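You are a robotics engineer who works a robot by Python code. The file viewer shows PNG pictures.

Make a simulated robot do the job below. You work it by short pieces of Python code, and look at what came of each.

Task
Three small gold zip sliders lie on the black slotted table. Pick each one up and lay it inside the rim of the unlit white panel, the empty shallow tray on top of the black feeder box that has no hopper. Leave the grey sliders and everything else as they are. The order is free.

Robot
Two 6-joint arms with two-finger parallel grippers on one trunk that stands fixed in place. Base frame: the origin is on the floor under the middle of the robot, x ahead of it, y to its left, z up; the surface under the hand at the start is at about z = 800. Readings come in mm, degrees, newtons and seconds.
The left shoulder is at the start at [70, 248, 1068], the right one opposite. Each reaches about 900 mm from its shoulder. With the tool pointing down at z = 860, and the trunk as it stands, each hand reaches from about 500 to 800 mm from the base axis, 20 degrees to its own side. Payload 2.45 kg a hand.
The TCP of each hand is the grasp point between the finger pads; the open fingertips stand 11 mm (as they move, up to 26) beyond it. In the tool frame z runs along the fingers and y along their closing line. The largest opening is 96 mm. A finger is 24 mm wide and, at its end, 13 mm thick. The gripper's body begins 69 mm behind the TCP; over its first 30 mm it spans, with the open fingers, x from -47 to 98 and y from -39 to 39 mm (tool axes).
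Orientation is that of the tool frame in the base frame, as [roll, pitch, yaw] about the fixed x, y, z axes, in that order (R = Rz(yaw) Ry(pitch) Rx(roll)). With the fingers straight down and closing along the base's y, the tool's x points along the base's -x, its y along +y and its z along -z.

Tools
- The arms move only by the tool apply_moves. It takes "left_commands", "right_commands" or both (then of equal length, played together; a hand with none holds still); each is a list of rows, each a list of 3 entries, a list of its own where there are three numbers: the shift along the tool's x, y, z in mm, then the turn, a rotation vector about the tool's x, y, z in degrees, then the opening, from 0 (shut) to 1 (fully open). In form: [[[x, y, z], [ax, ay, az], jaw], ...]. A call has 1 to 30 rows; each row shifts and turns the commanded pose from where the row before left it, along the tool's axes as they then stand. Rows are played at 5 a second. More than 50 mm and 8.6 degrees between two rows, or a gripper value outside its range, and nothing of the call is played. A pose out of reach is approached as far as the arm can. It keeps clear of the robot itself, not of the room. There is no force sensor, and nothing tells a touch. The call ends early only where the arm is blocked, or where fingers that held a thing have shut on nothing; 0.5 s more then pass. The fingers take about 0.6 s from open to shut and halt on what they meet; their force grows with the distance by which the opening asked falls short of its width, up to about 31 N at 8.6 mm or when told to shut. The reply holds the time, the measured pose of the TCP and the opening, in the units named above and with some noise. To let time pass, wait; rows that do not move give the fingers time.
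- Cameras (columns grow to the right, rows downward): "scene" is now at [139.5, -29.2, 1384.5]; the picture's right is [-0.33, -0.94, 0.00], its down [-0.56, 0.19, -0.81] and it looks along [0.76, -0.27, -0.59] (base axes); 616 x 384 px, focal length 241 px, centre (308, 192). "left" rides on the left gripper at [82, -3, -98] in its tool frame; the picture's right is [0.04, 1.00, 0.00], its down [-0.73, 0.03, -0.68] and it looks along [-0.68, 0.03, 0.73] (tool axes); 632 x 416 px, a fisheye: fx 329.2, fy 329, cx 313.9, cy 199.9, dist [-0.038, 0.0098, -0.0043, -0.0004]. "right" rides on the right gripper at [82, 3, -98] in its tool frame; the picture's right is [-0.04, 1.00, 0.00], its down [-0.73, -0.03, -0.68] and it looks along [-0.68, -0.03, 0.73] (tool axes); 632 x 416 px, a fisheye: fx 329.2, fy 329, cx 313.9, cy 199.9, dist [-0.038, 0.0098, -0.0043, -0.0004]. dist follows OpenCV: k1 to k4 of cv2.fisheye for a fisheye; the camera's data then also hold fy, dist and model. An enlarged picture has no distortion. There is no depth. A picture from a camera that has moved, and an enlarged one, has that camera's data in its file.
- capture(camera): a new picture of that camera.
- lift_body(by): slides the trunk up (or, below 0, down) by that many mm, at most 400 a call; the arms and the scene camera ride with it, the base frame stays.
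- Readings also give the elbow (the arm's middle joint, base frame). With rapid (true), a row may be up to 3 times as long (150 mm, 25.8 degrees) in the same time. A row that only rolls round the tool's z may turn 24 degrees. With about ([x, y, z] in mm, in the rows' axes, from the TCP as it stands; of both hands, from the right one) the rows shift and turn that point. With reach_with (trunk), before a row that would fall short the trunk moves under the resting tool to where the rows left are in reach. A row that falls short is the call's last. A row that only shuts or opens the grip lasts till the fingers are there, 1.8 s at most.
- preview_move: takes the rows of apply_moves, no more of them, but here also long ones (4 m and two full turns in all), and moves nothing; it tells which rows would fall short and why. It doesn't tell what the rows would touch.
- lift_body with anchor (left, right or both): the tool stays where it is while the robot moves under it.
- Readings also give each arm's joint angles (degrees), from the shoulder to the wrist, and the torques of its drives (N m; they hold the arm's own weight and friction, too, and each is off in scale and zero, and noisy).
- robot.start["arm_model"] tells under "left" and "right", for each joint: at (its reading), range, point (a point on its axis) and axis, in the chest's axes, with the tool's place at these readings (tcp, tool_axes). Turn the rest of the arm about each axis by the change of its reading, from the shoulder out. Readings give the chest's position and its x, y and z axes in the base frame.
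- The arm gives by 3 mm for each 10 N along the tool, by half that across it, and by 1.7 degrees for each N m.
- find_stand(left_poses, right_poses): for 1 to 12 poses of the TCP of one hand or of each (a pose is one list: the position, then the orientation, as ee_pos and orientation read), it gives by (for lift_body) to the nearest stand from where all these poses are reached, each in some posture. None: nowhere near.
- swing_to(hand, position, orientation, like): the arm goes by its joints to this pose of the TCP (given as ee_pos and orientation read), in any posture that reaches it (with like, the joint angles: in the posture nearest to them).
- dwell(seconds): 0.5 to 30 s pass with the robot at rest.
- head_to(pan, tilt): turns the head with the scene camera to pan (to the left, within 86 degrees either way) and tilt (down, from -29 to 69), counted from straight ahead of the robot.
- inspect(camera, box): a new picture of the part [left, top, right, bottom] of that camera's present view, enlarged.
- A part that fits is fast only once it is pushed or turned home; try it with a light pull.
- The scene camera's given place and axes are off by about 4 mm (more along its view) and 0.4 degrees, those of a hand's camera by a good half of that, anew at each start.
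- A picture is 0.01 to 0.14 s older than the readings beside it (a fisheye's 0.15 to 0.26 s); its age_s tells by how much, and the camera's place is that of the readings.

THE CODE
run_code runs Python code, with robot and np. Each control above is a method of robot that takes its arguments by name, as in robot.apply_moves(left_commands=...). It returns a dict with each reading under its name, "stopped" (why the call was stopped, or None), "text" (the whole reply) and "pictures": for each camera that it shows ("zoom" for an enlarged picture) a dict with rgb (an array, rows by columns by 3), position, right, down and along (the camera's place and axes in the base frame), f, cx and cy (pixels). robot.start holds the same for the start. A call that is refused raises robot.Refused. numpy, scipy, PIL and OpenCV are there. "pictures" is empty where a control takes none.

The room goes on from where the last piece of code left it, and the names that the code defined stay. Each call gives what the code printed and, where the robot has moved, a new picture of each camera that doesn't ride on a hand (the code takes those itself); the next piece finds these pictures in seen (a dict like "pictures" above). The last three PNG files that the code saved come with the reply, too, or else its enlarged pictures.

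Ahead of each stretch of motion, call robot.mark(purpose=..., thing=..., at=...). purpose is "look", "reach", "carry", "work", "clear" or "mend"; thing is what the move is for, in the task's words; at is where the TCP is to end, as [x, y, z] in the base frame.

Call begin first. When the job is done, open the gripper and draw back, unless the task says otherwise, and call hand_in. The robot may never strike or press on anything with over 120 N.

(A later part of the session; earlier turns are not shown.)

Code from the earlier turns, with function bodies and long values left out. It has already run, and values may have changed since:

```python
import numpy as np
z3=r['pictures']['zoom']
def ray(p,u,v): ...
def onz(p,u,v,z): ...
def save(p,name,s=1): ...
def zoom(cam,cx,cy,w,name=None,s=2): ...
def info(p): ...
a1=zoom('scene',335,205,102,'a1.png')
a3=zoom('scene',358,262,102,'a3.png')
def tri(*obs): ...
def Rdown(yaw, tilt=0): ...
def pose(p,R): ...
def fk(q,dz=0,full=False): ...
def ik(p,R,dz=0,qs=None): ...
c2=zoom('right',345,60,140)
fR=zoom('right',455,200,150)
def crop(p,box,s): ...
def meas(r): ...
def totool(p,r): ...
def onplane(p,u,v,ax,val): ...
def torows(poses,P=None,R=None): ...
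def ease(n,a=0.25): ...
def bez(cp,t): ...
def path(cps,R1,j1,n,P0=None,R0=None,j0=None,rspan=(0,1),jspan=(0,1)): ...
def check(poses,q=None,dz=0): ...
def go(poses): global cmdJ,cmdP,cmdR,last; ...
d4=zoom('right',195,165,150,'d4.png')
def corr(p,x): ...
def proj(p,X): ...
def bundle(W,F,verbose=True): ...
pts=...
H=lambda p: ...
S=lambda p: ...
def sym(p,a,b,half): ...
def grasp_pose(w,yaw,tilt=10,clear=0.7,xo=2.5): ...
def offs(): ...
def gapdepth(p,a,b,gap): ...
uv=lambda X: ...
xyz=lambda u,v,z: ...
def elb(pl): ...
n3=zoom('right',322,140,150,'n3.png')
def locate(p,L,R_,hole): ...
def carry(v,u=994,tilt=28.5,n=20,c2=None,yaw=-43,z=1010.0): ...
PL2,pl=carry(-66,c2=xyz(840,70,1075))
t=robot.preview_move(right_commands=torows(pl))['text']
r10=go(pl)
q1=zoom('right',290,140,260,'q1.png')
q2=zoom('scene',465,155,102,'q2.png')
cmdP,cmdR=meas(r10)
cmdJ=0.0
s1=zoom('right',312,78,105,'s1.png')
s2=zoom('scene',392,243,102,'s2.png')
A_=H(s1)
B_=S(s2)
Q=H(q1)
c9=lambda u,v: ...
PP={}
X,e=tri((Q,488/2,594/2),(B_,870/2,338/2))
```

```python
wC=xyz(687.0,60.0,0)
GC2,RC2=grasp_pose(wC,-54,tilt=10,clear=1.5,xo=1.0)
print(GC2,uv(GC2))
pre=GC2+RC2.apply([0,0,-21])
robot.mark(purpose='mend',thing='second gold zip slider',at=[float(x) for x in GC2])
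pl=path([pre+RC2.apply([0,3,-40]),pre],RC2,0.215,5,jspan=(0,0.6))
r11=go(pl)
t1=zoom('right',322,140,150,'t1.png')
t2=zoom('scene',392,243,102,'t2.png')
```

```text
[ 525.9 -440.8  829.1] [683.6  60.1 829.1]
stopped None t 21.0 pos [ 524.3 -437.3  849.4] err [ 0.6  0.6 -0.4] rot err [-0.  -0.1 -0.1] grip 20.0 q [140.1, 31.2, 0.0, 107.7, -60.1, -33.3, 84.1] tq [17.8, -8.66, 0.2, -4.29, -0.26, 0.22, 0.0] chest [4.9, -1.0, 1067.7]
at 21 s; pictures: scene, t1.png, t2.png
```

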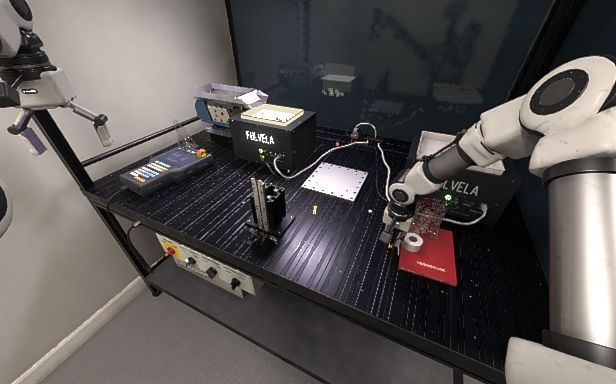

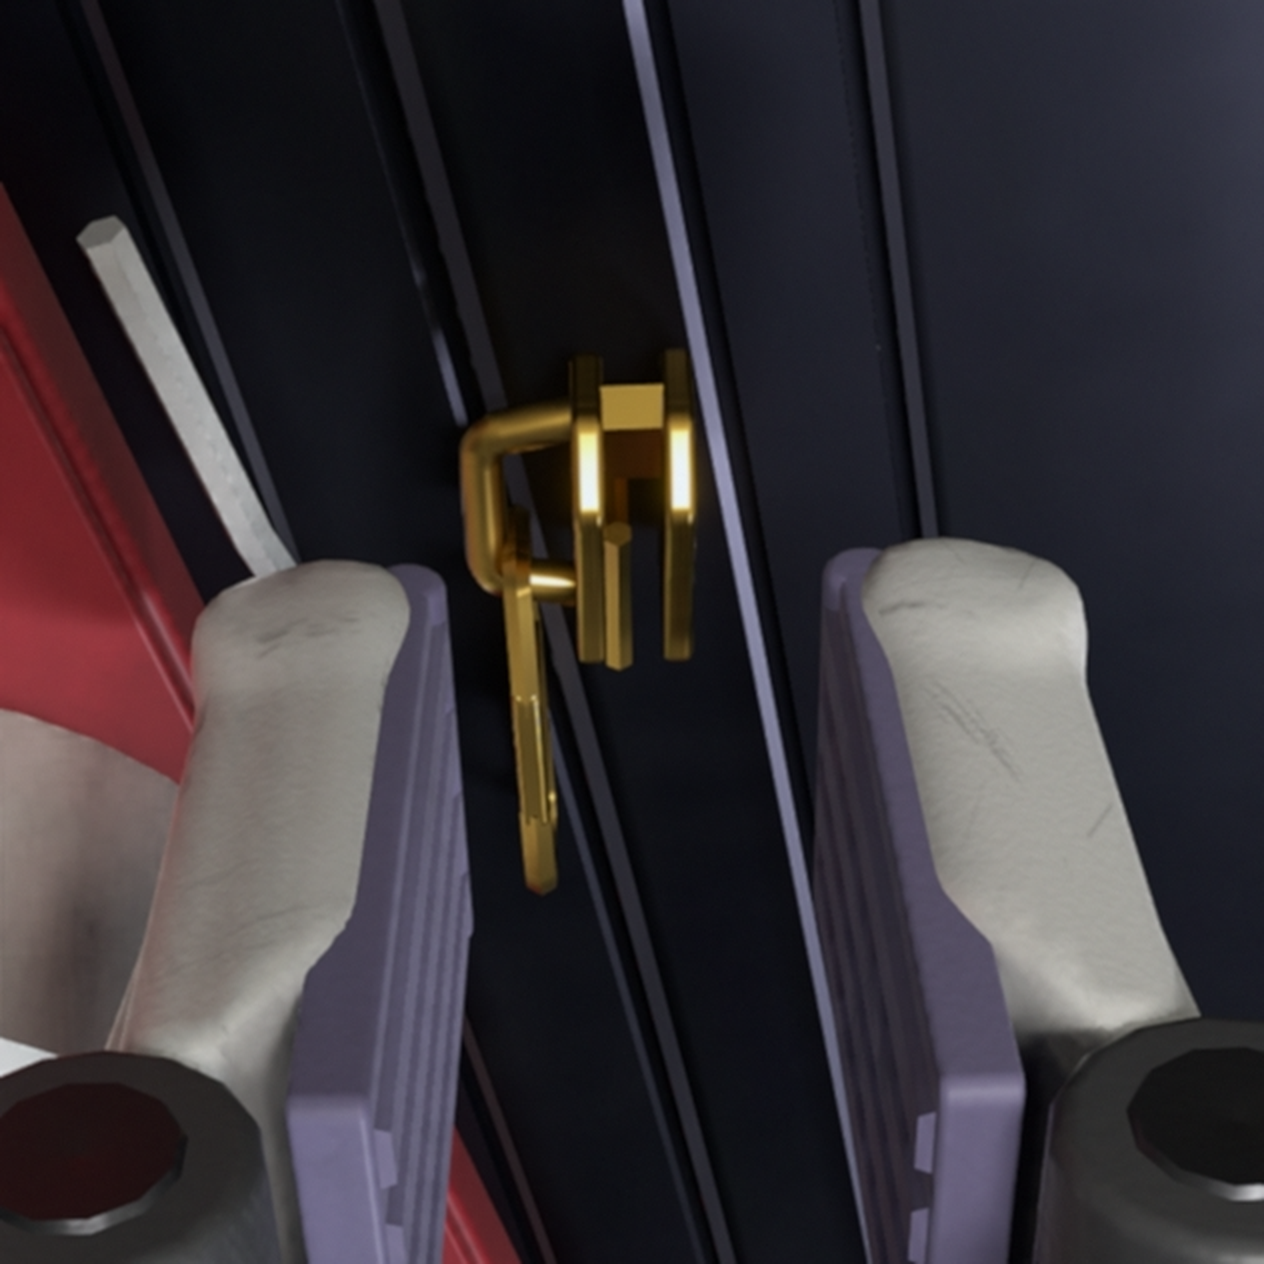

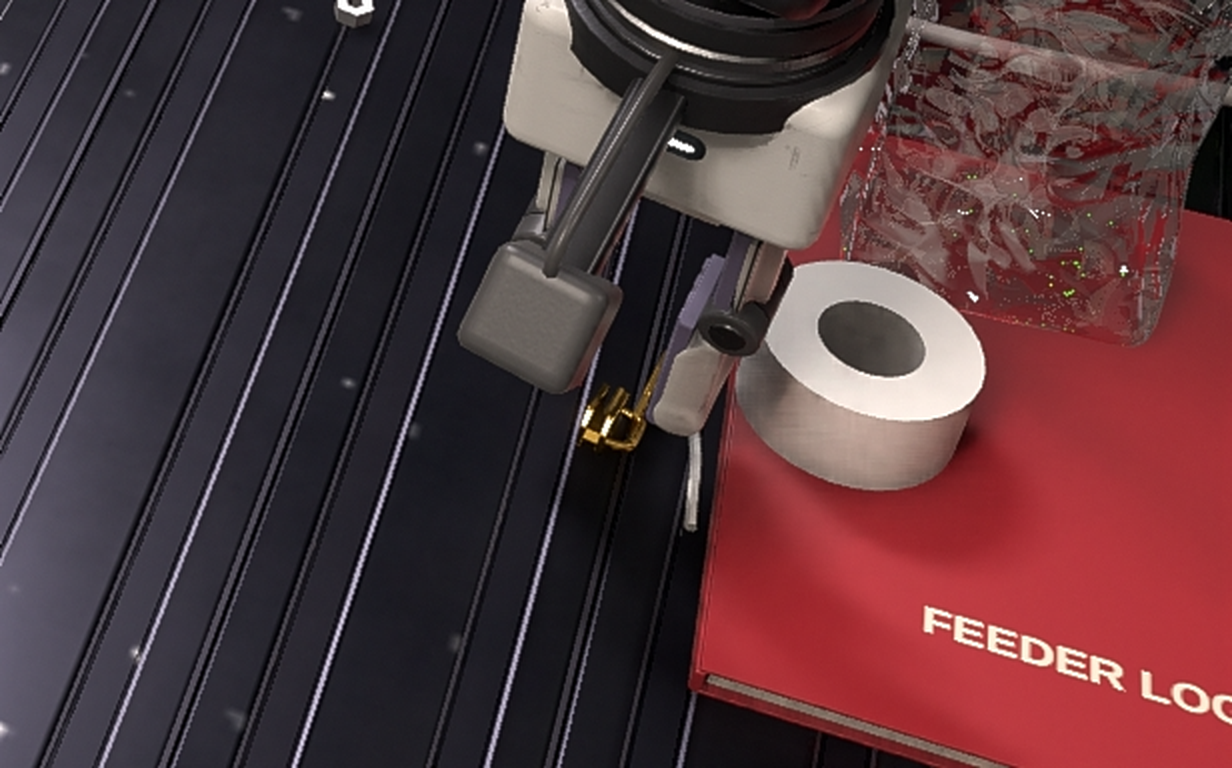

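```python
D=H(t1);P,R=meas(r11);Tt=H(totool(t1,r11))
for n,a,z in [('tabend',(540,888),806),('plate rear',(692,657),810),('plate wide',(696,516),813.5),('plate nose',(688,355),805),('crown corner',(461,450),807),('crown rear',(468,560),806),('stick near',(103,235),802),('stick mid',(272,568),802),('book bottom',(0,182),802),('book bottom',(205,600),802)]:
    X=onz(D,a[0]/2,a[1]/2,z);print(n,uv(X),R.inv().apply(X-P))
for a in [(444,590),(823,572),(473,925),(812,905),(193,640)]: print(onplane(Tt,a[0]/2,a[1]/2,2,25 if a[0]>200 else 21))
```

```text
tabend [718.2  48.2 806. ] [-31.6  -7.1  49.7]
plate rear [695.5  62.4 810. ] [-8.1  3.3 41.5]
plate wide [682.   64.7 813.5] [ 4.8  3.4 35.6]
plate nose [677.4  65.2 805. ] [10.9  3.2 43.2]
crown corner [679.8  51.4 807. ] [  6.1 -10.1  42. ]
crown rear [688.6  49.8 806. ] [ -2.6 -10.3  44.5]
stick near [665.2  34.1 802. ] [ 18.4 -29.5  44.8]
stick mid [690.   36.7 802. ] [ -5.4 -23.   49.1]
book bottom [660.9  29.7 802. ] [ 21.9 -34.6  44.2]
book bottom [691.7  31.8 802. ] [ -7.8 -27.6  49.5]
[  6.8 -10.4  25. ]
[ 7.2  9.7 25. ]
[-15.7 -10.2  25. ]
[-14.9   9.8  25. ]
[  6.7 -23.4  21. ]
at 21 s; pictures: none, as the robot has not moved
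```

```python
d=R.apply([3,-2.0,0]);k=(828.8-(P+d)[2])/R.apply([0,0,1])[2];d=d+R.apply([0,0,k]);print(d,P+d)
robot.mark(purpose='mend',thing='second gold zip slider',at=[float(x) for x in P+d])
tg=cmdP+d
r12=go(path([tg+R.apply([0,0,-17]),tg+R.apply([0,0,-12]),tg],cmdR,cmdJ,4))
t3=zoom('right',322,140,150,'t3.png')
t4=zoom('scene',392,243,102,'t4.png')
```

```text
[ -1.2  -1.7 -20.6] [ 523.1 -439.   828.8]
stopped None t 22.8 pos [ 521.8 -441.1  827.8] err [-0.7 -1.6 -1.4] rot err [-0.  -0.1 -0.1] grip 20.0 q [137.6, 31.7, 0.0, 108.0, -63.7, -31.2, 87.2] tq [17.77, -9.33, 0.22, -3.82, -0.17, 0.09, -0.03] chest [5.0, -1.1, 1067.7]
at 23 s; pictures: scene, t3.png, t4.png
```

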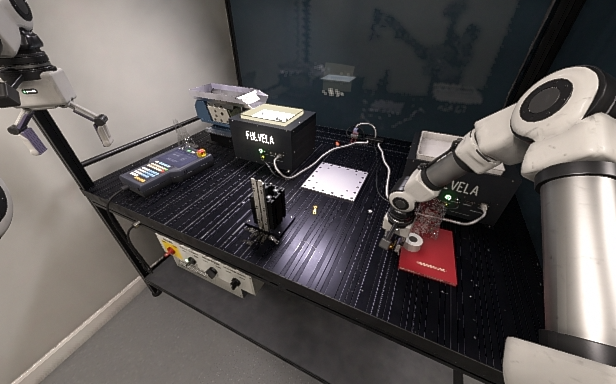

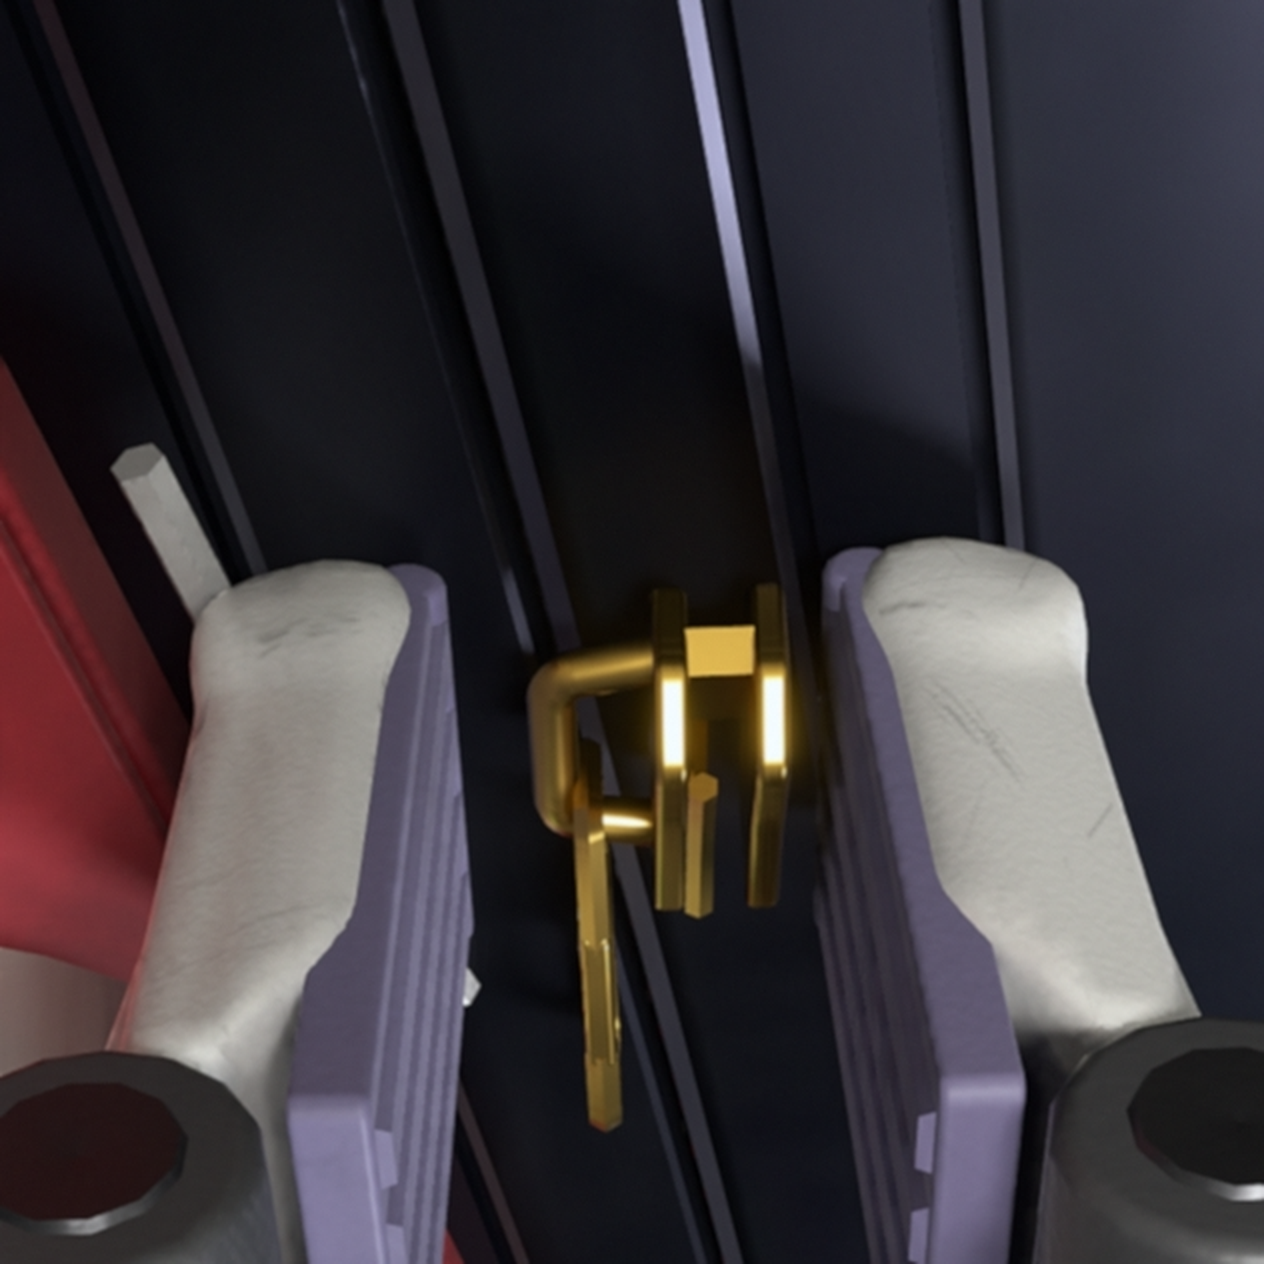

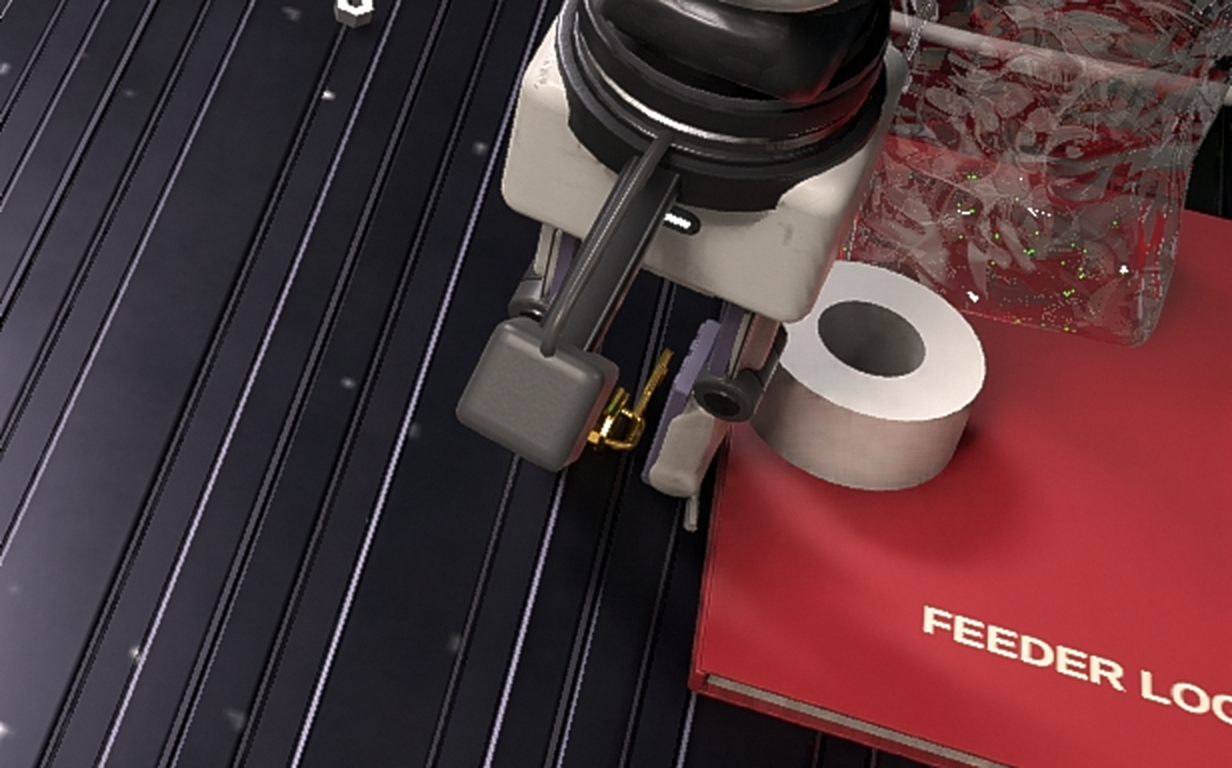

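```python
r13=go([(cmdP,cmdR,0.11)])
t5=zoom('right',322,140,150,'t5.png')
```

```text
stopped None t 23.4 pos [ 522.2 -441.5  827.7] err [-0.3 -2.  -1.5] rot err [-0.  -0.1 -0.1] grip 13.3 q [137.6, 31.7, 0.0, 107.9, -63.4, -31.2, 86.9] tq [16.89, -7.86, 0.12, -4.17, -0.19, 0.14, -0.02] chest [5.0, -1.1, 1067.7]
at 23 s; pictures: scene, t5.png
```

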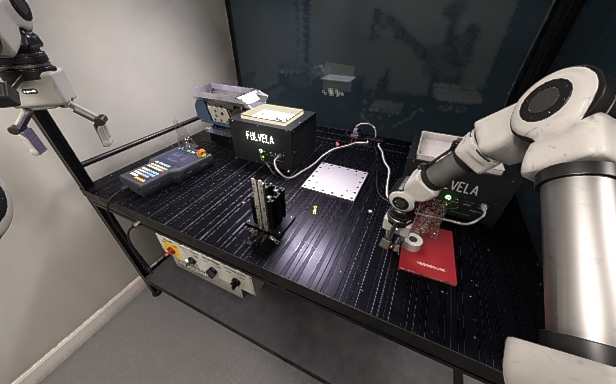

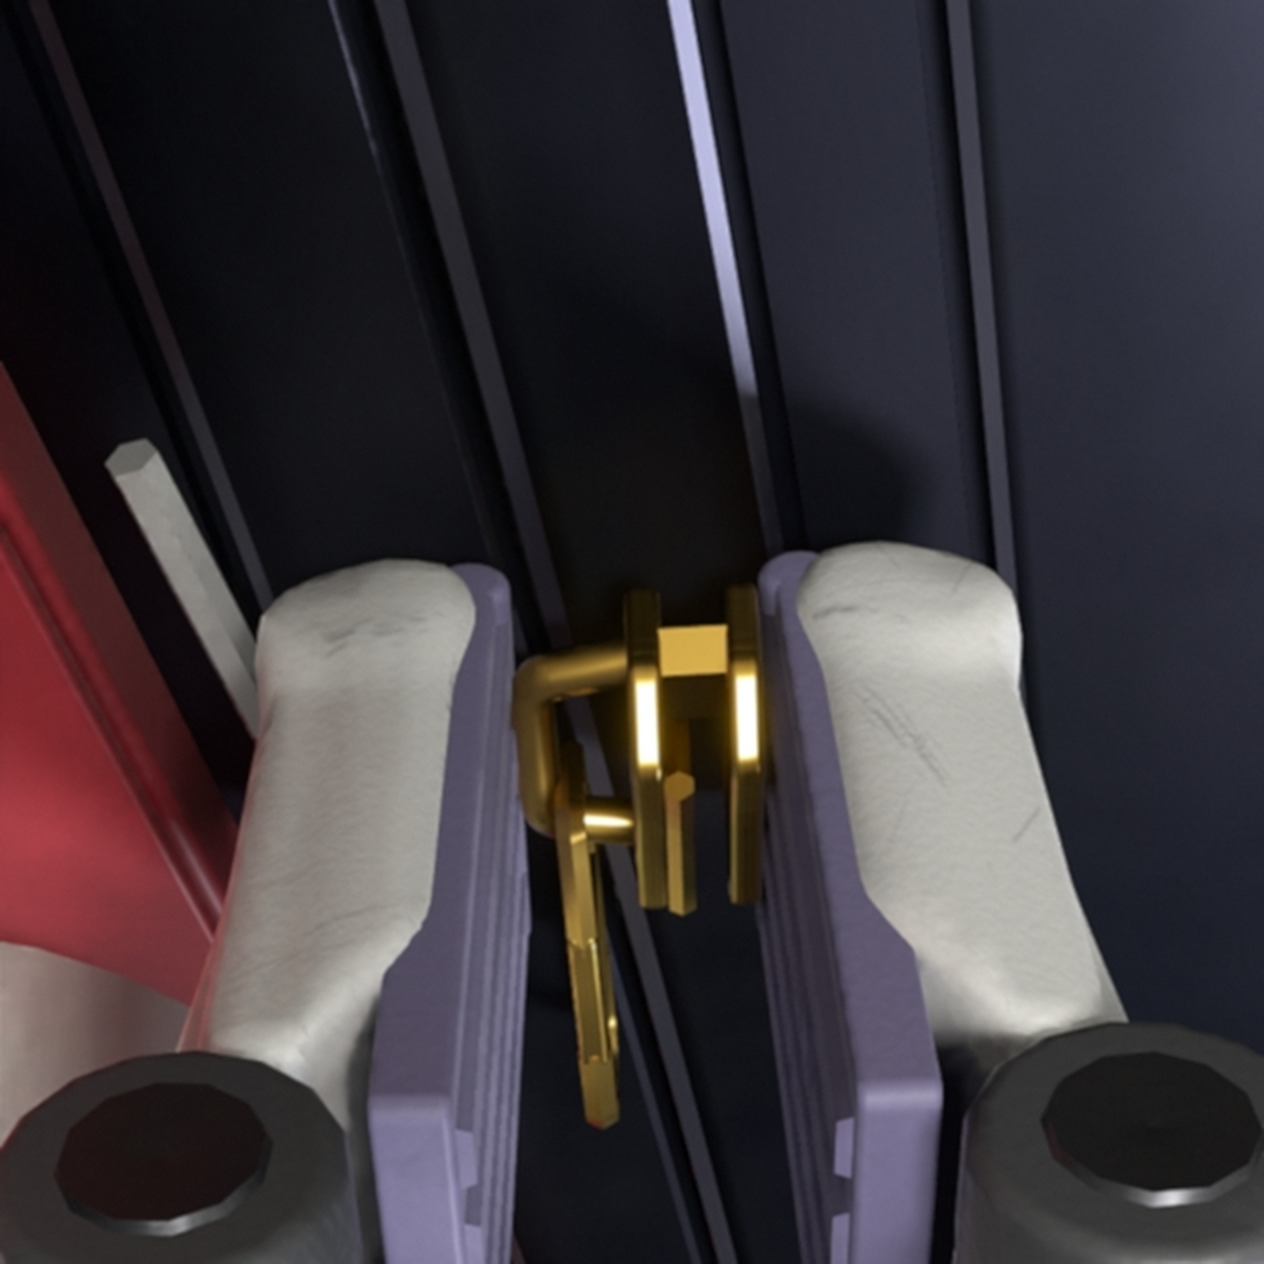

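```python
D=H(n3)
for z in (982,984,986,988):
    a=onz(D,514/2,665/2,z);b=onz(D,753/2,659/2,z);print(z,np.linalg.norm(a-b).round(2),uv((a+b)/2))
print('crown',uv(tri((D,636/2,765/2),(S(q2),659/2,442/2))[0]))
PL2=xyz(985,-64,1008.0)
robot.mark(purpose='carry',thing='second gold zip slider',at=[float(x) for x in PL2])
r14=go([(cmdP+xyz(0,0.5,8),cmdR,cmdJ),(cmdP+xyz(0,3,22),cmdR,cmdJ)])
t6=zoom('right',322,140,150,'t6.png')
```

```text
982 13.51 [1008.2 -104.   982. ]
984 13.15 [1004.8 -104.   984. ]
986 12.79 [1001.3 -104.   986. ]
988 12.43 [ 997.9 -104.   988. ]
crown [1027.6 -103.8  978.5]
stopped None t 24.3 pos [ 525.1 -438.   850. ] err [ 0.5 -0.6 -1.2] rot err [ 0.1 -0.1 -0.1] grip 13.3 q [140.3, 31.1, 0.0, 107.8, -59.9, -33.4, 83.9] tq [17.0, -8.11, 0.05, -4.24, -0.27, 0.11, -0.08] chest [5.0, -1.0, 1067.7]
at 24 s; pictures: scene, t6.png
```

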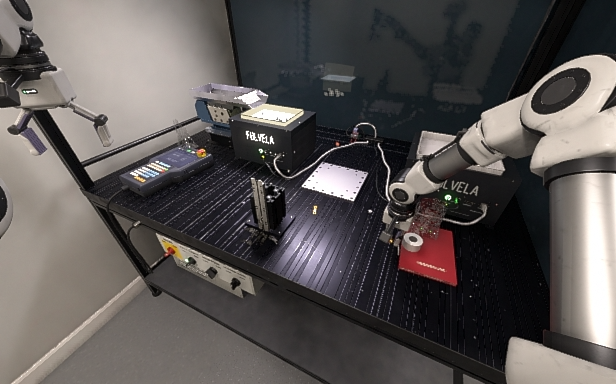

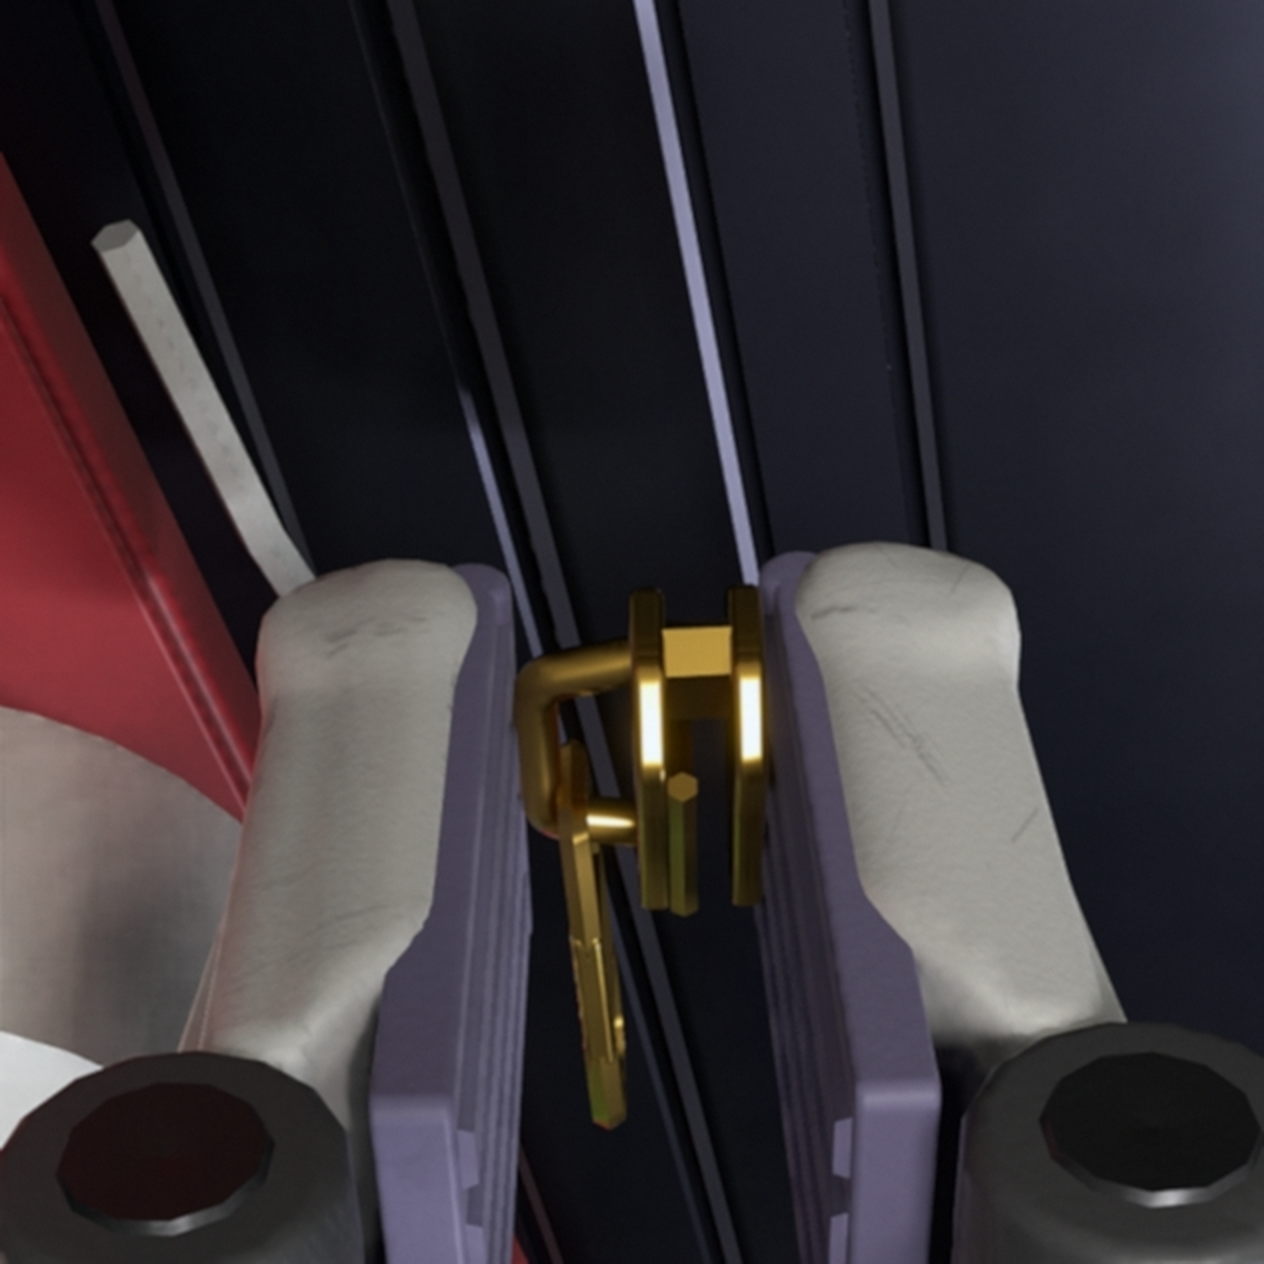

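```python
PL2=xyz(984,-64,1007.3);R2=Rdown(-43,27);tg=PL2-np.array([0.6,-4.0,-2.5])
pl=path([cmdP+xyz(0,10,190),xyz(860,70,1075),tg+xyz(0,0,110),tg],R2,cmdJ,19,rspan=(0.03,0.85))
check(pl)
for p,r,j in pl: print(uv(p+r.apply([11,0,27])))
```

```text
[ 525.  -437.2  859.1] 8 0.0 0.11 [140.1  30.2   0.  106.7 -57.3 -33.8  81.8] 0.0
[ 526.1 -437.3  872.8] 14 0.4 0.11 [141.9  30.    0.  106.6 -56.2 -35.2  80.6] 0.0
[ 528.5 -438.5  892.4] 20 1.0 0.11 [144.2  29.8   0.  106.5 -55.3 -37.   79.1] 0.0
[ 533.3 -442.1  917.2] 26 1.3 0.11 [146.9  29.5   0.  105.6 -53.8 -39.4  76.5] 0.0
[ 541.7 -450.2  946.2] 31 1.6 0.11 [149.4  29.3   0.  103.3 -51.8 -42.4  72.7] 0.0
[ 553.  -463.3  974.1] 33 1.6 0.11 [151.1  29.4   0.   99.7 -49.9 -45.5  68.2] 0.0
[ 566.  -480.8  998.6] 33 1.6 0.11 [151.8  29.8   0.   95.1 -48.4 -48.4  63.4] 0.0
[ 579.7 -502.1 1019.6] 33 1.6 0.11 [151.6  30.4   0.   89.8 -47.1 -50.9  58.4] 0.0
[ 593.3 -526.4 1037. ] 33 1.6 0.11 [150.7  31.2   0.   83.9 -46.  -53.   53.2] 0.0
[ 606.3 -553.1 1051.1] 33 1.6 0.11 [149.1  32.2   0.   77.6 -44.8 -54.7  47.7] 0.0
[ 618.1 -581.7 1062. ] 33 1.6 0.11 [147.   33.2   0.   70.9 -43.4 -56.1  42. ] 0.0
[ 628.6 -612.  1069.6] 33 1.6 0.11 [144.3  34.3   0.   63.7 -41.6 -57.2  36. ] 0.0
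[ 637.4 -643.4 1073.5] 33 1.6 0.11 [140.9  35.5   0.   56.  -39.1 -58.2  29.7] 0.0
[ 644.1 -675.5 1072.3] 33 1.6 0.11 [136.6  36.8   0.   47.8 -35.9 -58.9  23.1] 0.0
[ 648.3 -705.  1063.7] 31 1.2 0.11 [131.6  38.1   0.   39.6 -31.8 -59.7  16.8] 0.0
[ 649.8 -724.9 1048.2] 25 0.0 0.11 [126.4  39.    0.   32.7 -27.7 -60.9  12.6] 0.0
[ 650. -734. 1031.] 19 0.0 0.11 [123.9  39.7   0.   31.1 -26.  -60.   11.2] 0.0
[ 650.  -736.7 1017.6] 14 0.0 0.11 [123.2  40.2   0.   32.1 -26.  -58.3  11.4] 0.0
[ 649.9 -737.  1009.8] 8 0.0 0.11 [123.1  40.5   0.   33.2 -26.2 -57.1  11.7] 0.0
every row is in reach
[674.3  63.  830.6]
[675.3  63.7 844.3]
[678.2  64.5 863.7]
[684.7  65.3 888.5]
[697.1  65.3 917.3]
[715.   64.  945.1]
[737.3  60.7 969.6]
[762.7  55.3 990.5]
[ 790.2   47.6 1007.9]
[ 818.9   37.8 1022. ]
[ 848.3   25.9 1032.8]
[ 877.7   11.9 1040.5]
[ 906.9   -4.1 1044.3]
[ 935.1  -22.1 1043.2]
[ 959.4  -40.  1034.7]
[ 974.5  -53.1 1019.2]
[ 981.1  -59.4 1002. ]
[983.  -61.2 988.6]
[983.2 -61.5 980.7]
at 24 s; pictures: scene
```

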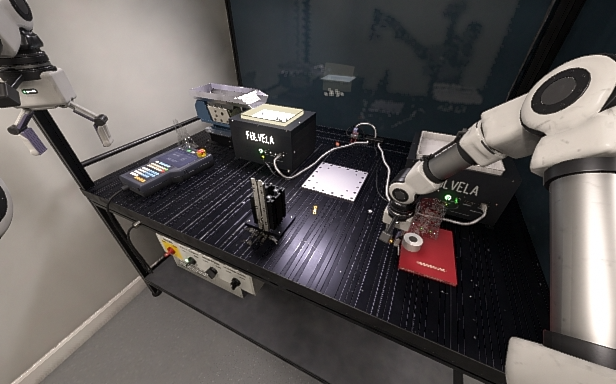

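```python
robot.mark(purpose='carry',thing='second gold zip slider',at=[float(x) for x in PL2])
r15=go(pl);print(uv(meas(r15)[0]))
u1=zoom('right',290,140,260,'u1.png')
u2=zoom('scene',465,155,102,'u2.png')
```

```text
stopped None t 29.2 pos [ 649.1 -738.7 1009.1] err [-0.8 -1.7 -0.7] rot err [ 0.1  0.  -0.3] grip 13.3 q [126.0, 41.1, 0.0, 36.5, -28.7, -56.2, 13.2] tq [19.86, -11.89, 0.13, -7.96, -0.12, 0.61, -0.1] chest [4.3, -1.8, 1067.3]
[ 981.3  -63.4 1009.1]
at 29 s; pictures: scene, u1.png, u2.png
```

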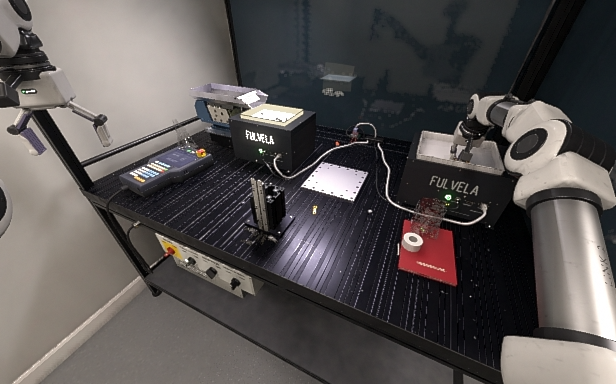

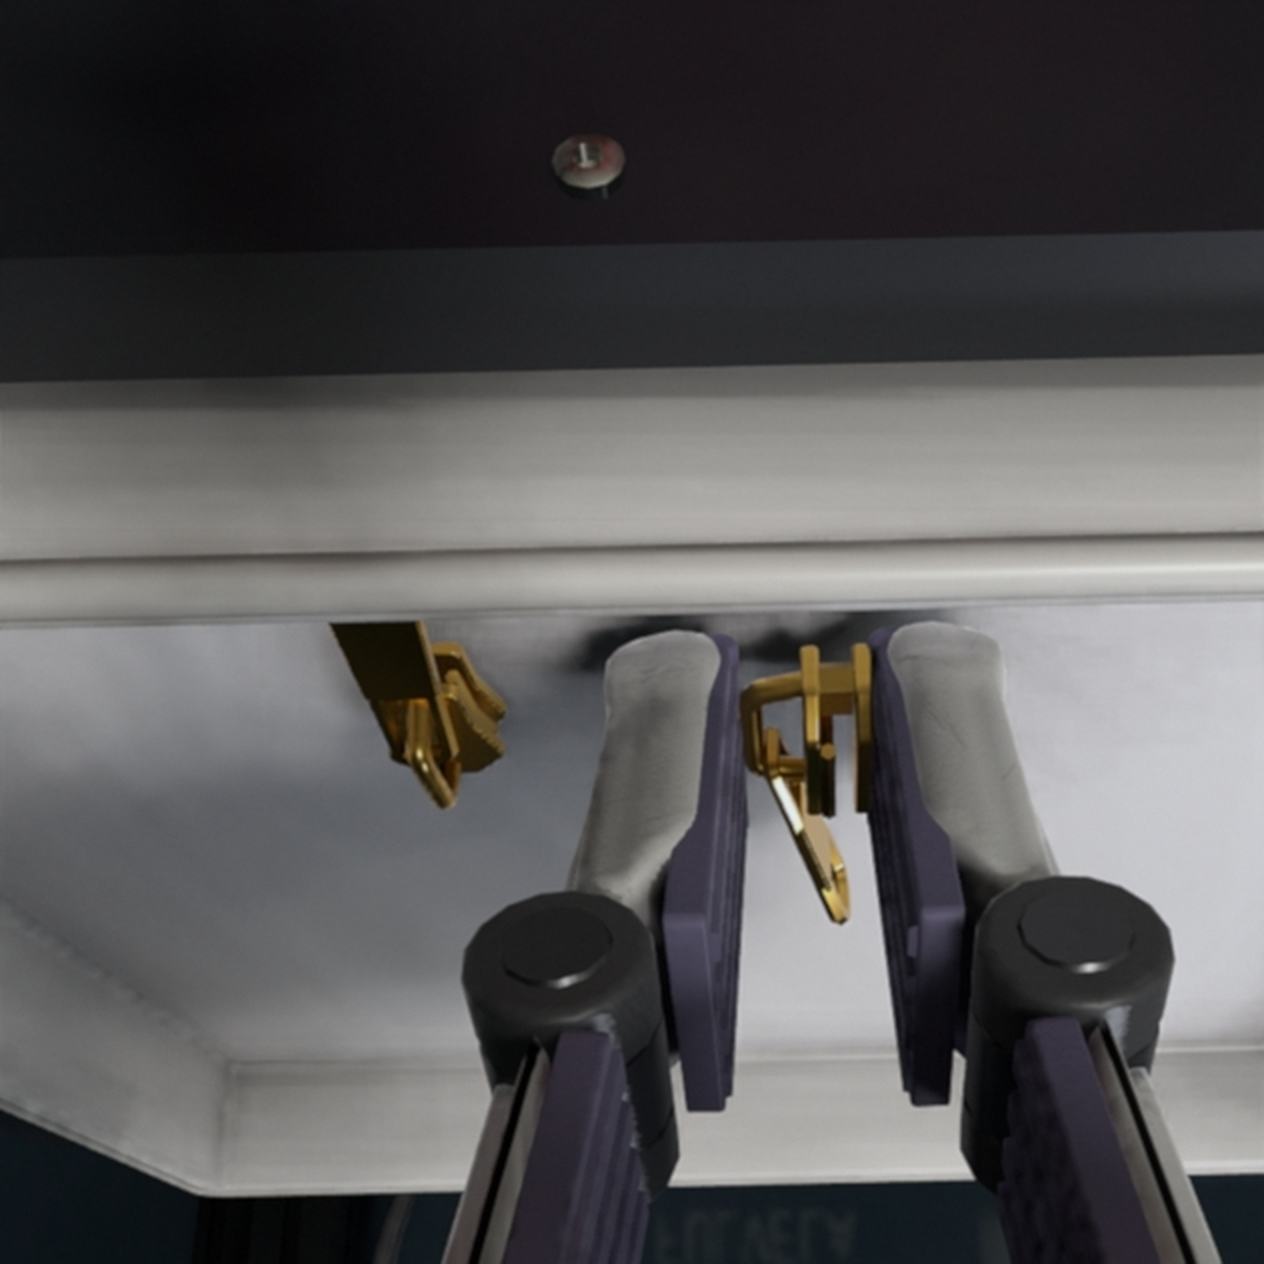

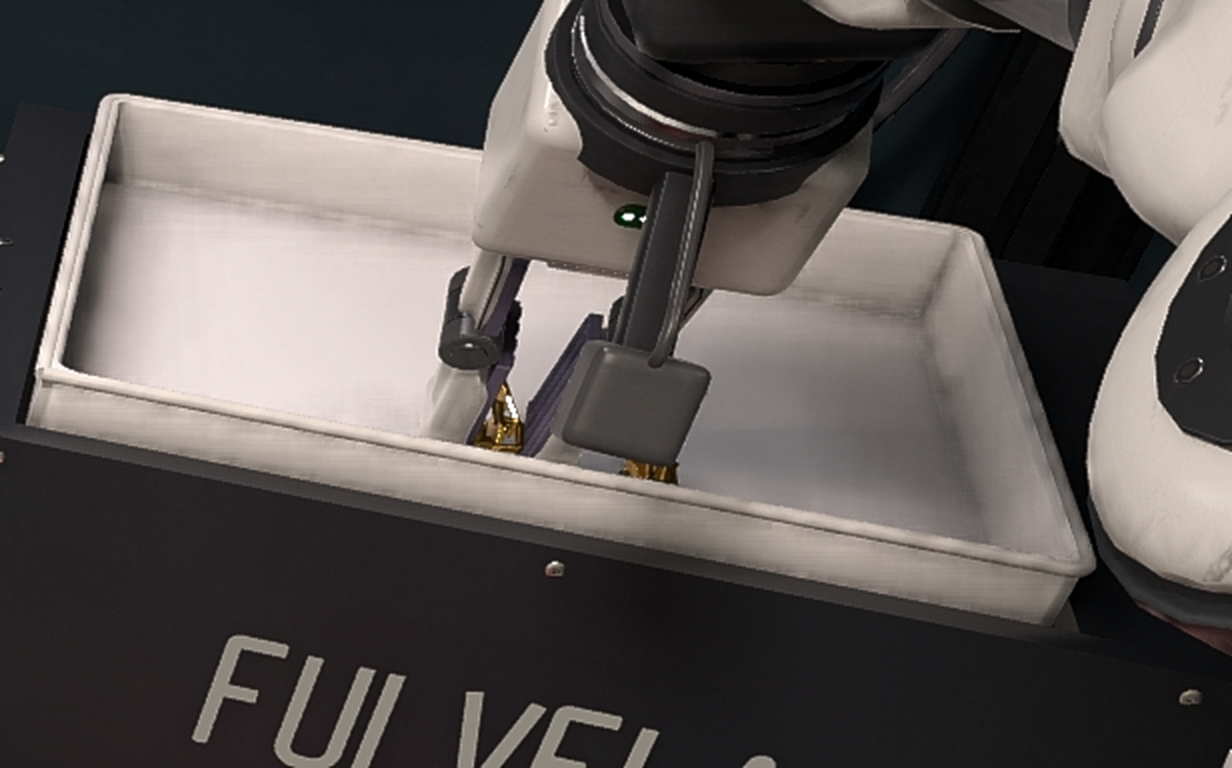

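```python
p1=cmdP+[0,0,-2.8]
robot.mark(purpose='clear',thing='second gold zip slider',at=[float(x) for x in meas(r15)[0]+[0,0,-2.8]])
r16=go([(p1,cmdR,cmdJ),(p1,cmdR,0.30)])
u3=zoom('right',290,140,260,'u3.png')
GA,RA=grasp_pose([780.9,-286.8],-26.9,tilt=9,clear=0.5,xo=3)
preA=GA+RA.apply([0,0,-30])
pl=path([cmdP+xyz(-12,5,110),xyz(850,130,1090),preA+RA.apply([0,0,-150]),preA],RA,0.30,17,rspan=(0.12,0.95))
check(pl+[(GA,RA,0.3)]);elb(pl)
print('post top',tri((S(z3),378,352),(H(fR),780-632,167)),tri((S(z3),397,357),(H(fR),700-632,224)))
```

```text
stopped None t 29.8 pos [ 648.6 -739.  1006.9] err [-1.3 -2.  -0.1] rot err [ 0.1  0.  -0.3] grip 29.5 q [126.4, 41.4, 0.0, 37.7, -29.3, -55.4, 13.6] tq [19.37, -11.97, 0.03, -8.2, -0.18, 0.59, -0.08] chest [4.2, -1.9, 1067.3]
[ 649.6 -734.9 1018. ] 11 0.0 0.3 [123.9  40.2   0.   33.2 -26.6 -57.9  11.9] 0.0
[ 650.2 -726.4 1036.2] 20 0.0 0.3 [126.   39.4   0.   34.  -27.9 -59.2  13. ] 0.0
[ 653.5 -705.  1055.4] 29 0.0 0.3 [129.8  37.8   0.   38.3 -30.6 -59.4  16.4] 0.0
[ 660.3 -670.1 1068.4] 38 1.3 0.3 [132.9  35.2   0.   43.2 -32.  -59.8  19.9] 0.0
[ 669.6 -626.9 1073.1] 44 2.2 0.3 [134.6  31.9   0.   47.7 -31.5 -60.1  22.8] 0.0
[ 679.6 -583.4 1071.1] 45 2.2 0.3 [135.2  28.3   0.   51.3 -29.9 -60.   25.1] 0.0
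[ 690.  -540.4 1064.5] 45 2.2 0.3 [134.8  24.7   0.   53.7 -27.5 -59.8  26.7] 0.0
[ 700.6 -498.2 1054.2] 45 2.2 0.3 [133.7  20.9   0.   55.1 -24.4 -59.7  27.8] 0.0
[ 711.4 -457.1 1040.5] 45 2.2 0.3 [131.9  17.1   0.   55.5 -21.  -59.6  28.5] 0.0
[ 722.4 -417.3 1023.4] 45 2.2 0.3 [129.5  13.4   0.   54.9 -17.5 -59.7  28.8] 0.0
[ 733.6 -379.3 1002.6] 45 2.2 0.3 [126.4   9.9   0.   53.1 -14.  -60.1  28.9] 0.0
[ 744.8 -344.3  977.2] 45 2.2 0.3 [122.5   6.7   0.   50.1 -10.8 -60.8  28.8] 0.0
[ 755.8 -314.3  946.5] 44 2.2 0.3 [117.7   4.1   0.   45.7  -8.  -61.8  28.4] 0.0
[ 764.7 -295.1  915.1] 38 1.8 0.3 [112.6   2.6   0.   40.6  -6.1 -63.   27.7] 0.0
[ 770.7 -286.5  888.2] 29 1.4 0.3 [108.1   2.    0.   35.7  -4.9 -64.3  26.8] 0.0
[ 774.2 -284.4  868.6] 20 0.1 0.3 [105.3   1.8   0.   33.1  -4.8 -64.1  26.9] 0.0
[ 775.9 -284.7  857.6] 11 0.0 0.3 [103.7   1.8   0.   31.6  -4.7 -64.   26.9] 0.0
[ 780.  -286.8  828. ] 30 0.0 0.3 [ 98.7   2.    0.   26.1  -4.5 -64.4  26.6] 0.0
every row is in reach
tcp [ 979.   -60.3 1018. ] tab [951.6 -61.3 983.8] elbow [ 577.3 -118.2 1203.8]
tcp [ 973.4  -53.9 1036.2] tab [ 946.   -54.8 1002. ] elbow [ 572.7 -117.  1215.3]
tcp [ 960.7  -36.4 1055.4] tab [ 933.2  -37.4 1021.2] elbow [ 563.3 -114.8 1235.8]
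tcp [ 940.7   -6.9 1068.4] tab [ 912.7   -8.4 1034.7] elbow [ 552.3 -106.5 1255.8]
tcp [ 916.8   30.2 1073.1] tab [ 887.9   27.9 1040.2] elbow [ 541.4  -91.7 1271.7]
tcp [ 893.1   68.  1071.1] tab [ 863.4   64.8 1039. ] elbow [ 531.6  -73.1 1282.3]
tcp [ 870.   105.7 1064.5] tab [ 839.5  101.6 1033.3] elbow [ 522.7  -51.3 1288.2]
tcp [ 847.7  143.1 1054.2] tab [ 816.4  138.  1023.8] elbow [ 514.5  -27.2 1289.6]
tcp [ 826.2  179.8 1040.5] tab [ 794.3  173.8 1011.1] elbow [ 506.9   -1.6 1286.3]
tcp [ 805.9  215.8 1023.4] tab [773.3 208.8 994.9] elbow [ 500.1   24.7 1278. ]
tcp [ 786.9  250.5 1002.6] tab [753.8 242.5 975. ] elbow [ 494.4   50.9 1264.1]
tcp [770.1 283.2 977.2] tab [736.4 274.3 950.6] elbow [ 490.5   76.  1243.9]
tcp [756.7 312.2 946.5] tab [722.5 302.3 920.9] elbow [ 489.1   98.5 1216.3]
tcp [749.4 332.1 915.1] tab [714.8 321.4 890.4] elbow [ 490.5  114.2 1185.4]
tcp [747.5 342.4 888.2] tab [712.7 331.  864.1] elbow [ 493.6  122.7 1156.7]
tcp [748.5 346.3 868.6] tab [713.7 334.9 844.5] elbow [ 495.5  126.3 1138.5]
tcp [749.9 347.3 857.6] tab [715.  335.9 833.6] elbow [ 496.8  127.5 1128.1]
post top (array([ 706.4, -127.7,  972.3]), [3.4, 3.4]) (array([ 747.8, -148.7,  939.8]), [4.9, 4.9])
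at 30 s; pictures: scene, u3.png
```

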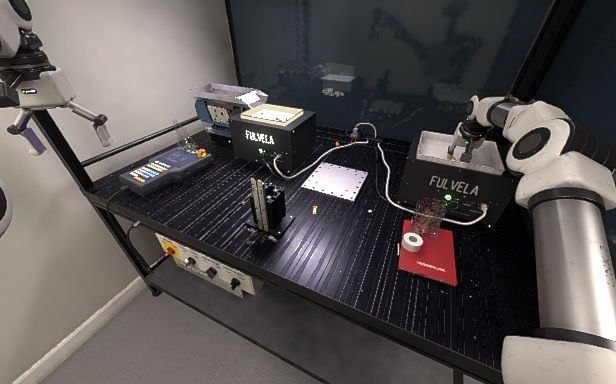

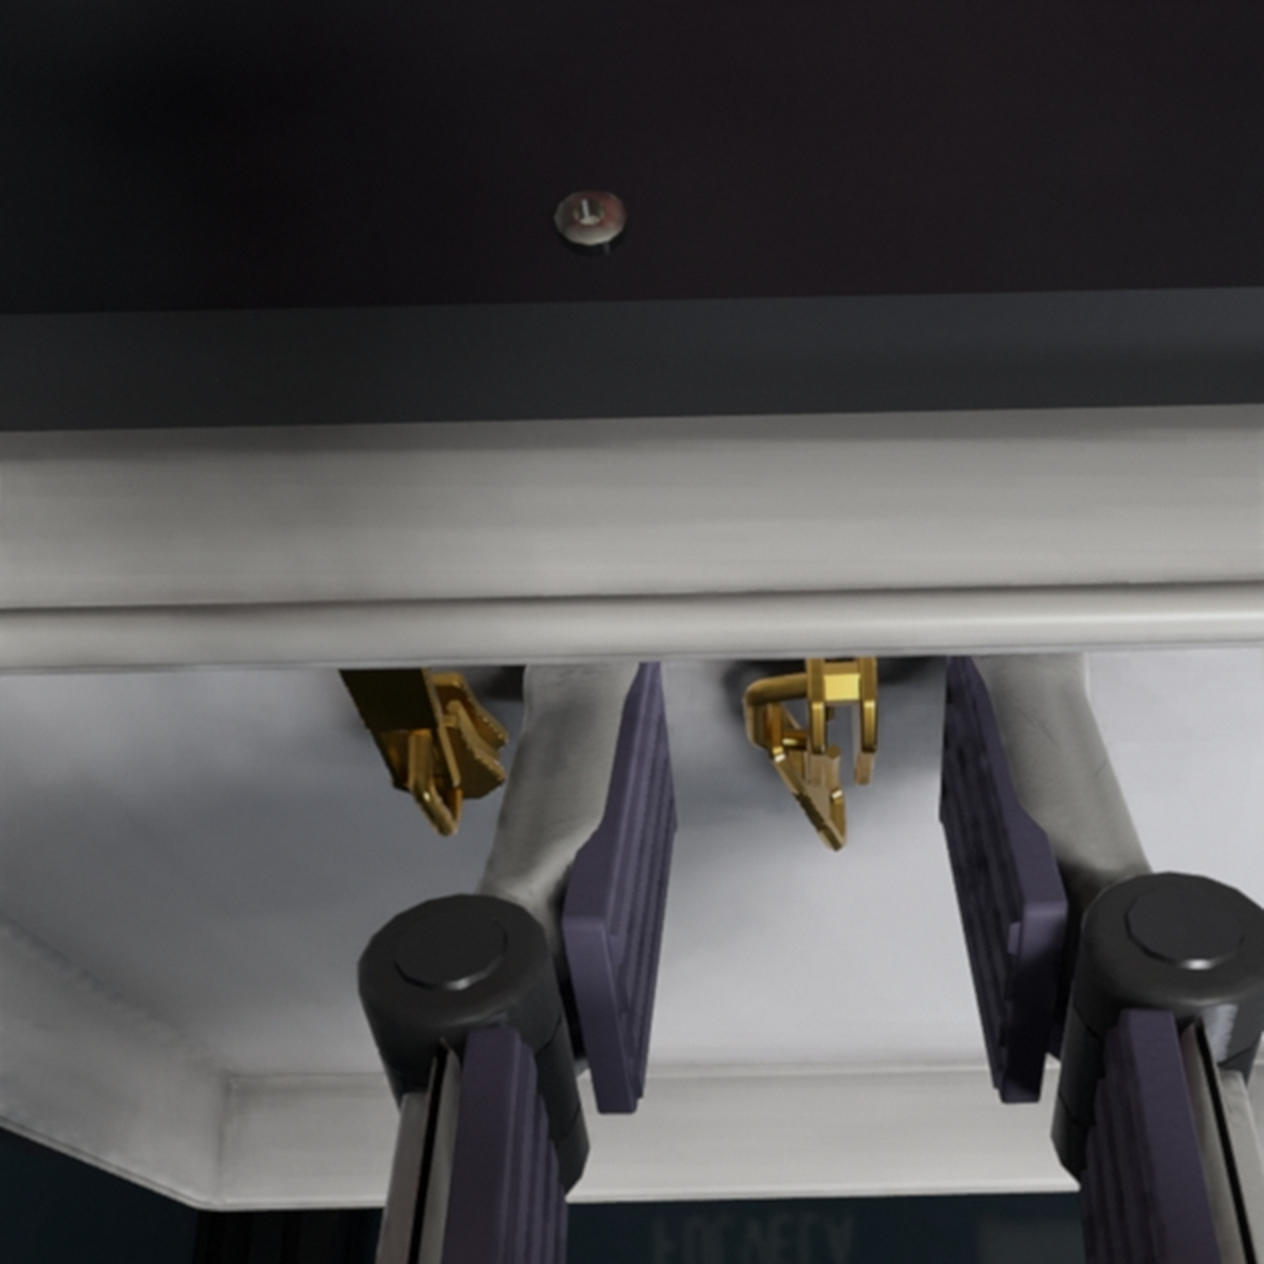

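```python
pc=[onz(H(c2),1090/2,1043/2,815),onz(S(a1),30/2,530/2,815)]
print(pc,'camera corner',GA+RA.apply([98,22,-80]))
assert min(p[1] for p in pc)>-185
robot.mark(purpose='reach',thing='third gold zip slider',at=[float(x) for x in GA])
r17=go(pl)
v1=zoom('right',322,125,150,'v1.png')
v2=zoom('scene',312,200,102,'v2.png')
v3=zoom('scene',465,155,102,'v3.png')
```

```text
[array([ 704.5, -113.7,  815. ]), array([ 752.5, -166.8,  815. ])] camera corner [ 692.5 -217.7  891.7]
stopped None t 34.6 pos [ 774.2 -286.6  858.4] err [-1.7 -1.9  0.8] rot err [ 0.  -0.1 -0.3] grip 29.5 q [107.0, 2.1, 0.0, 37.7, -5.1, -60.7, 27.3] tq [27.93, -1.25, 0.2, -7.25, -0.16, 0.35, -0.07] chest [6.7, 0.0, 1068.1]
at 35 s; pictures: scene, v1.png, v2.png, v3.png
```

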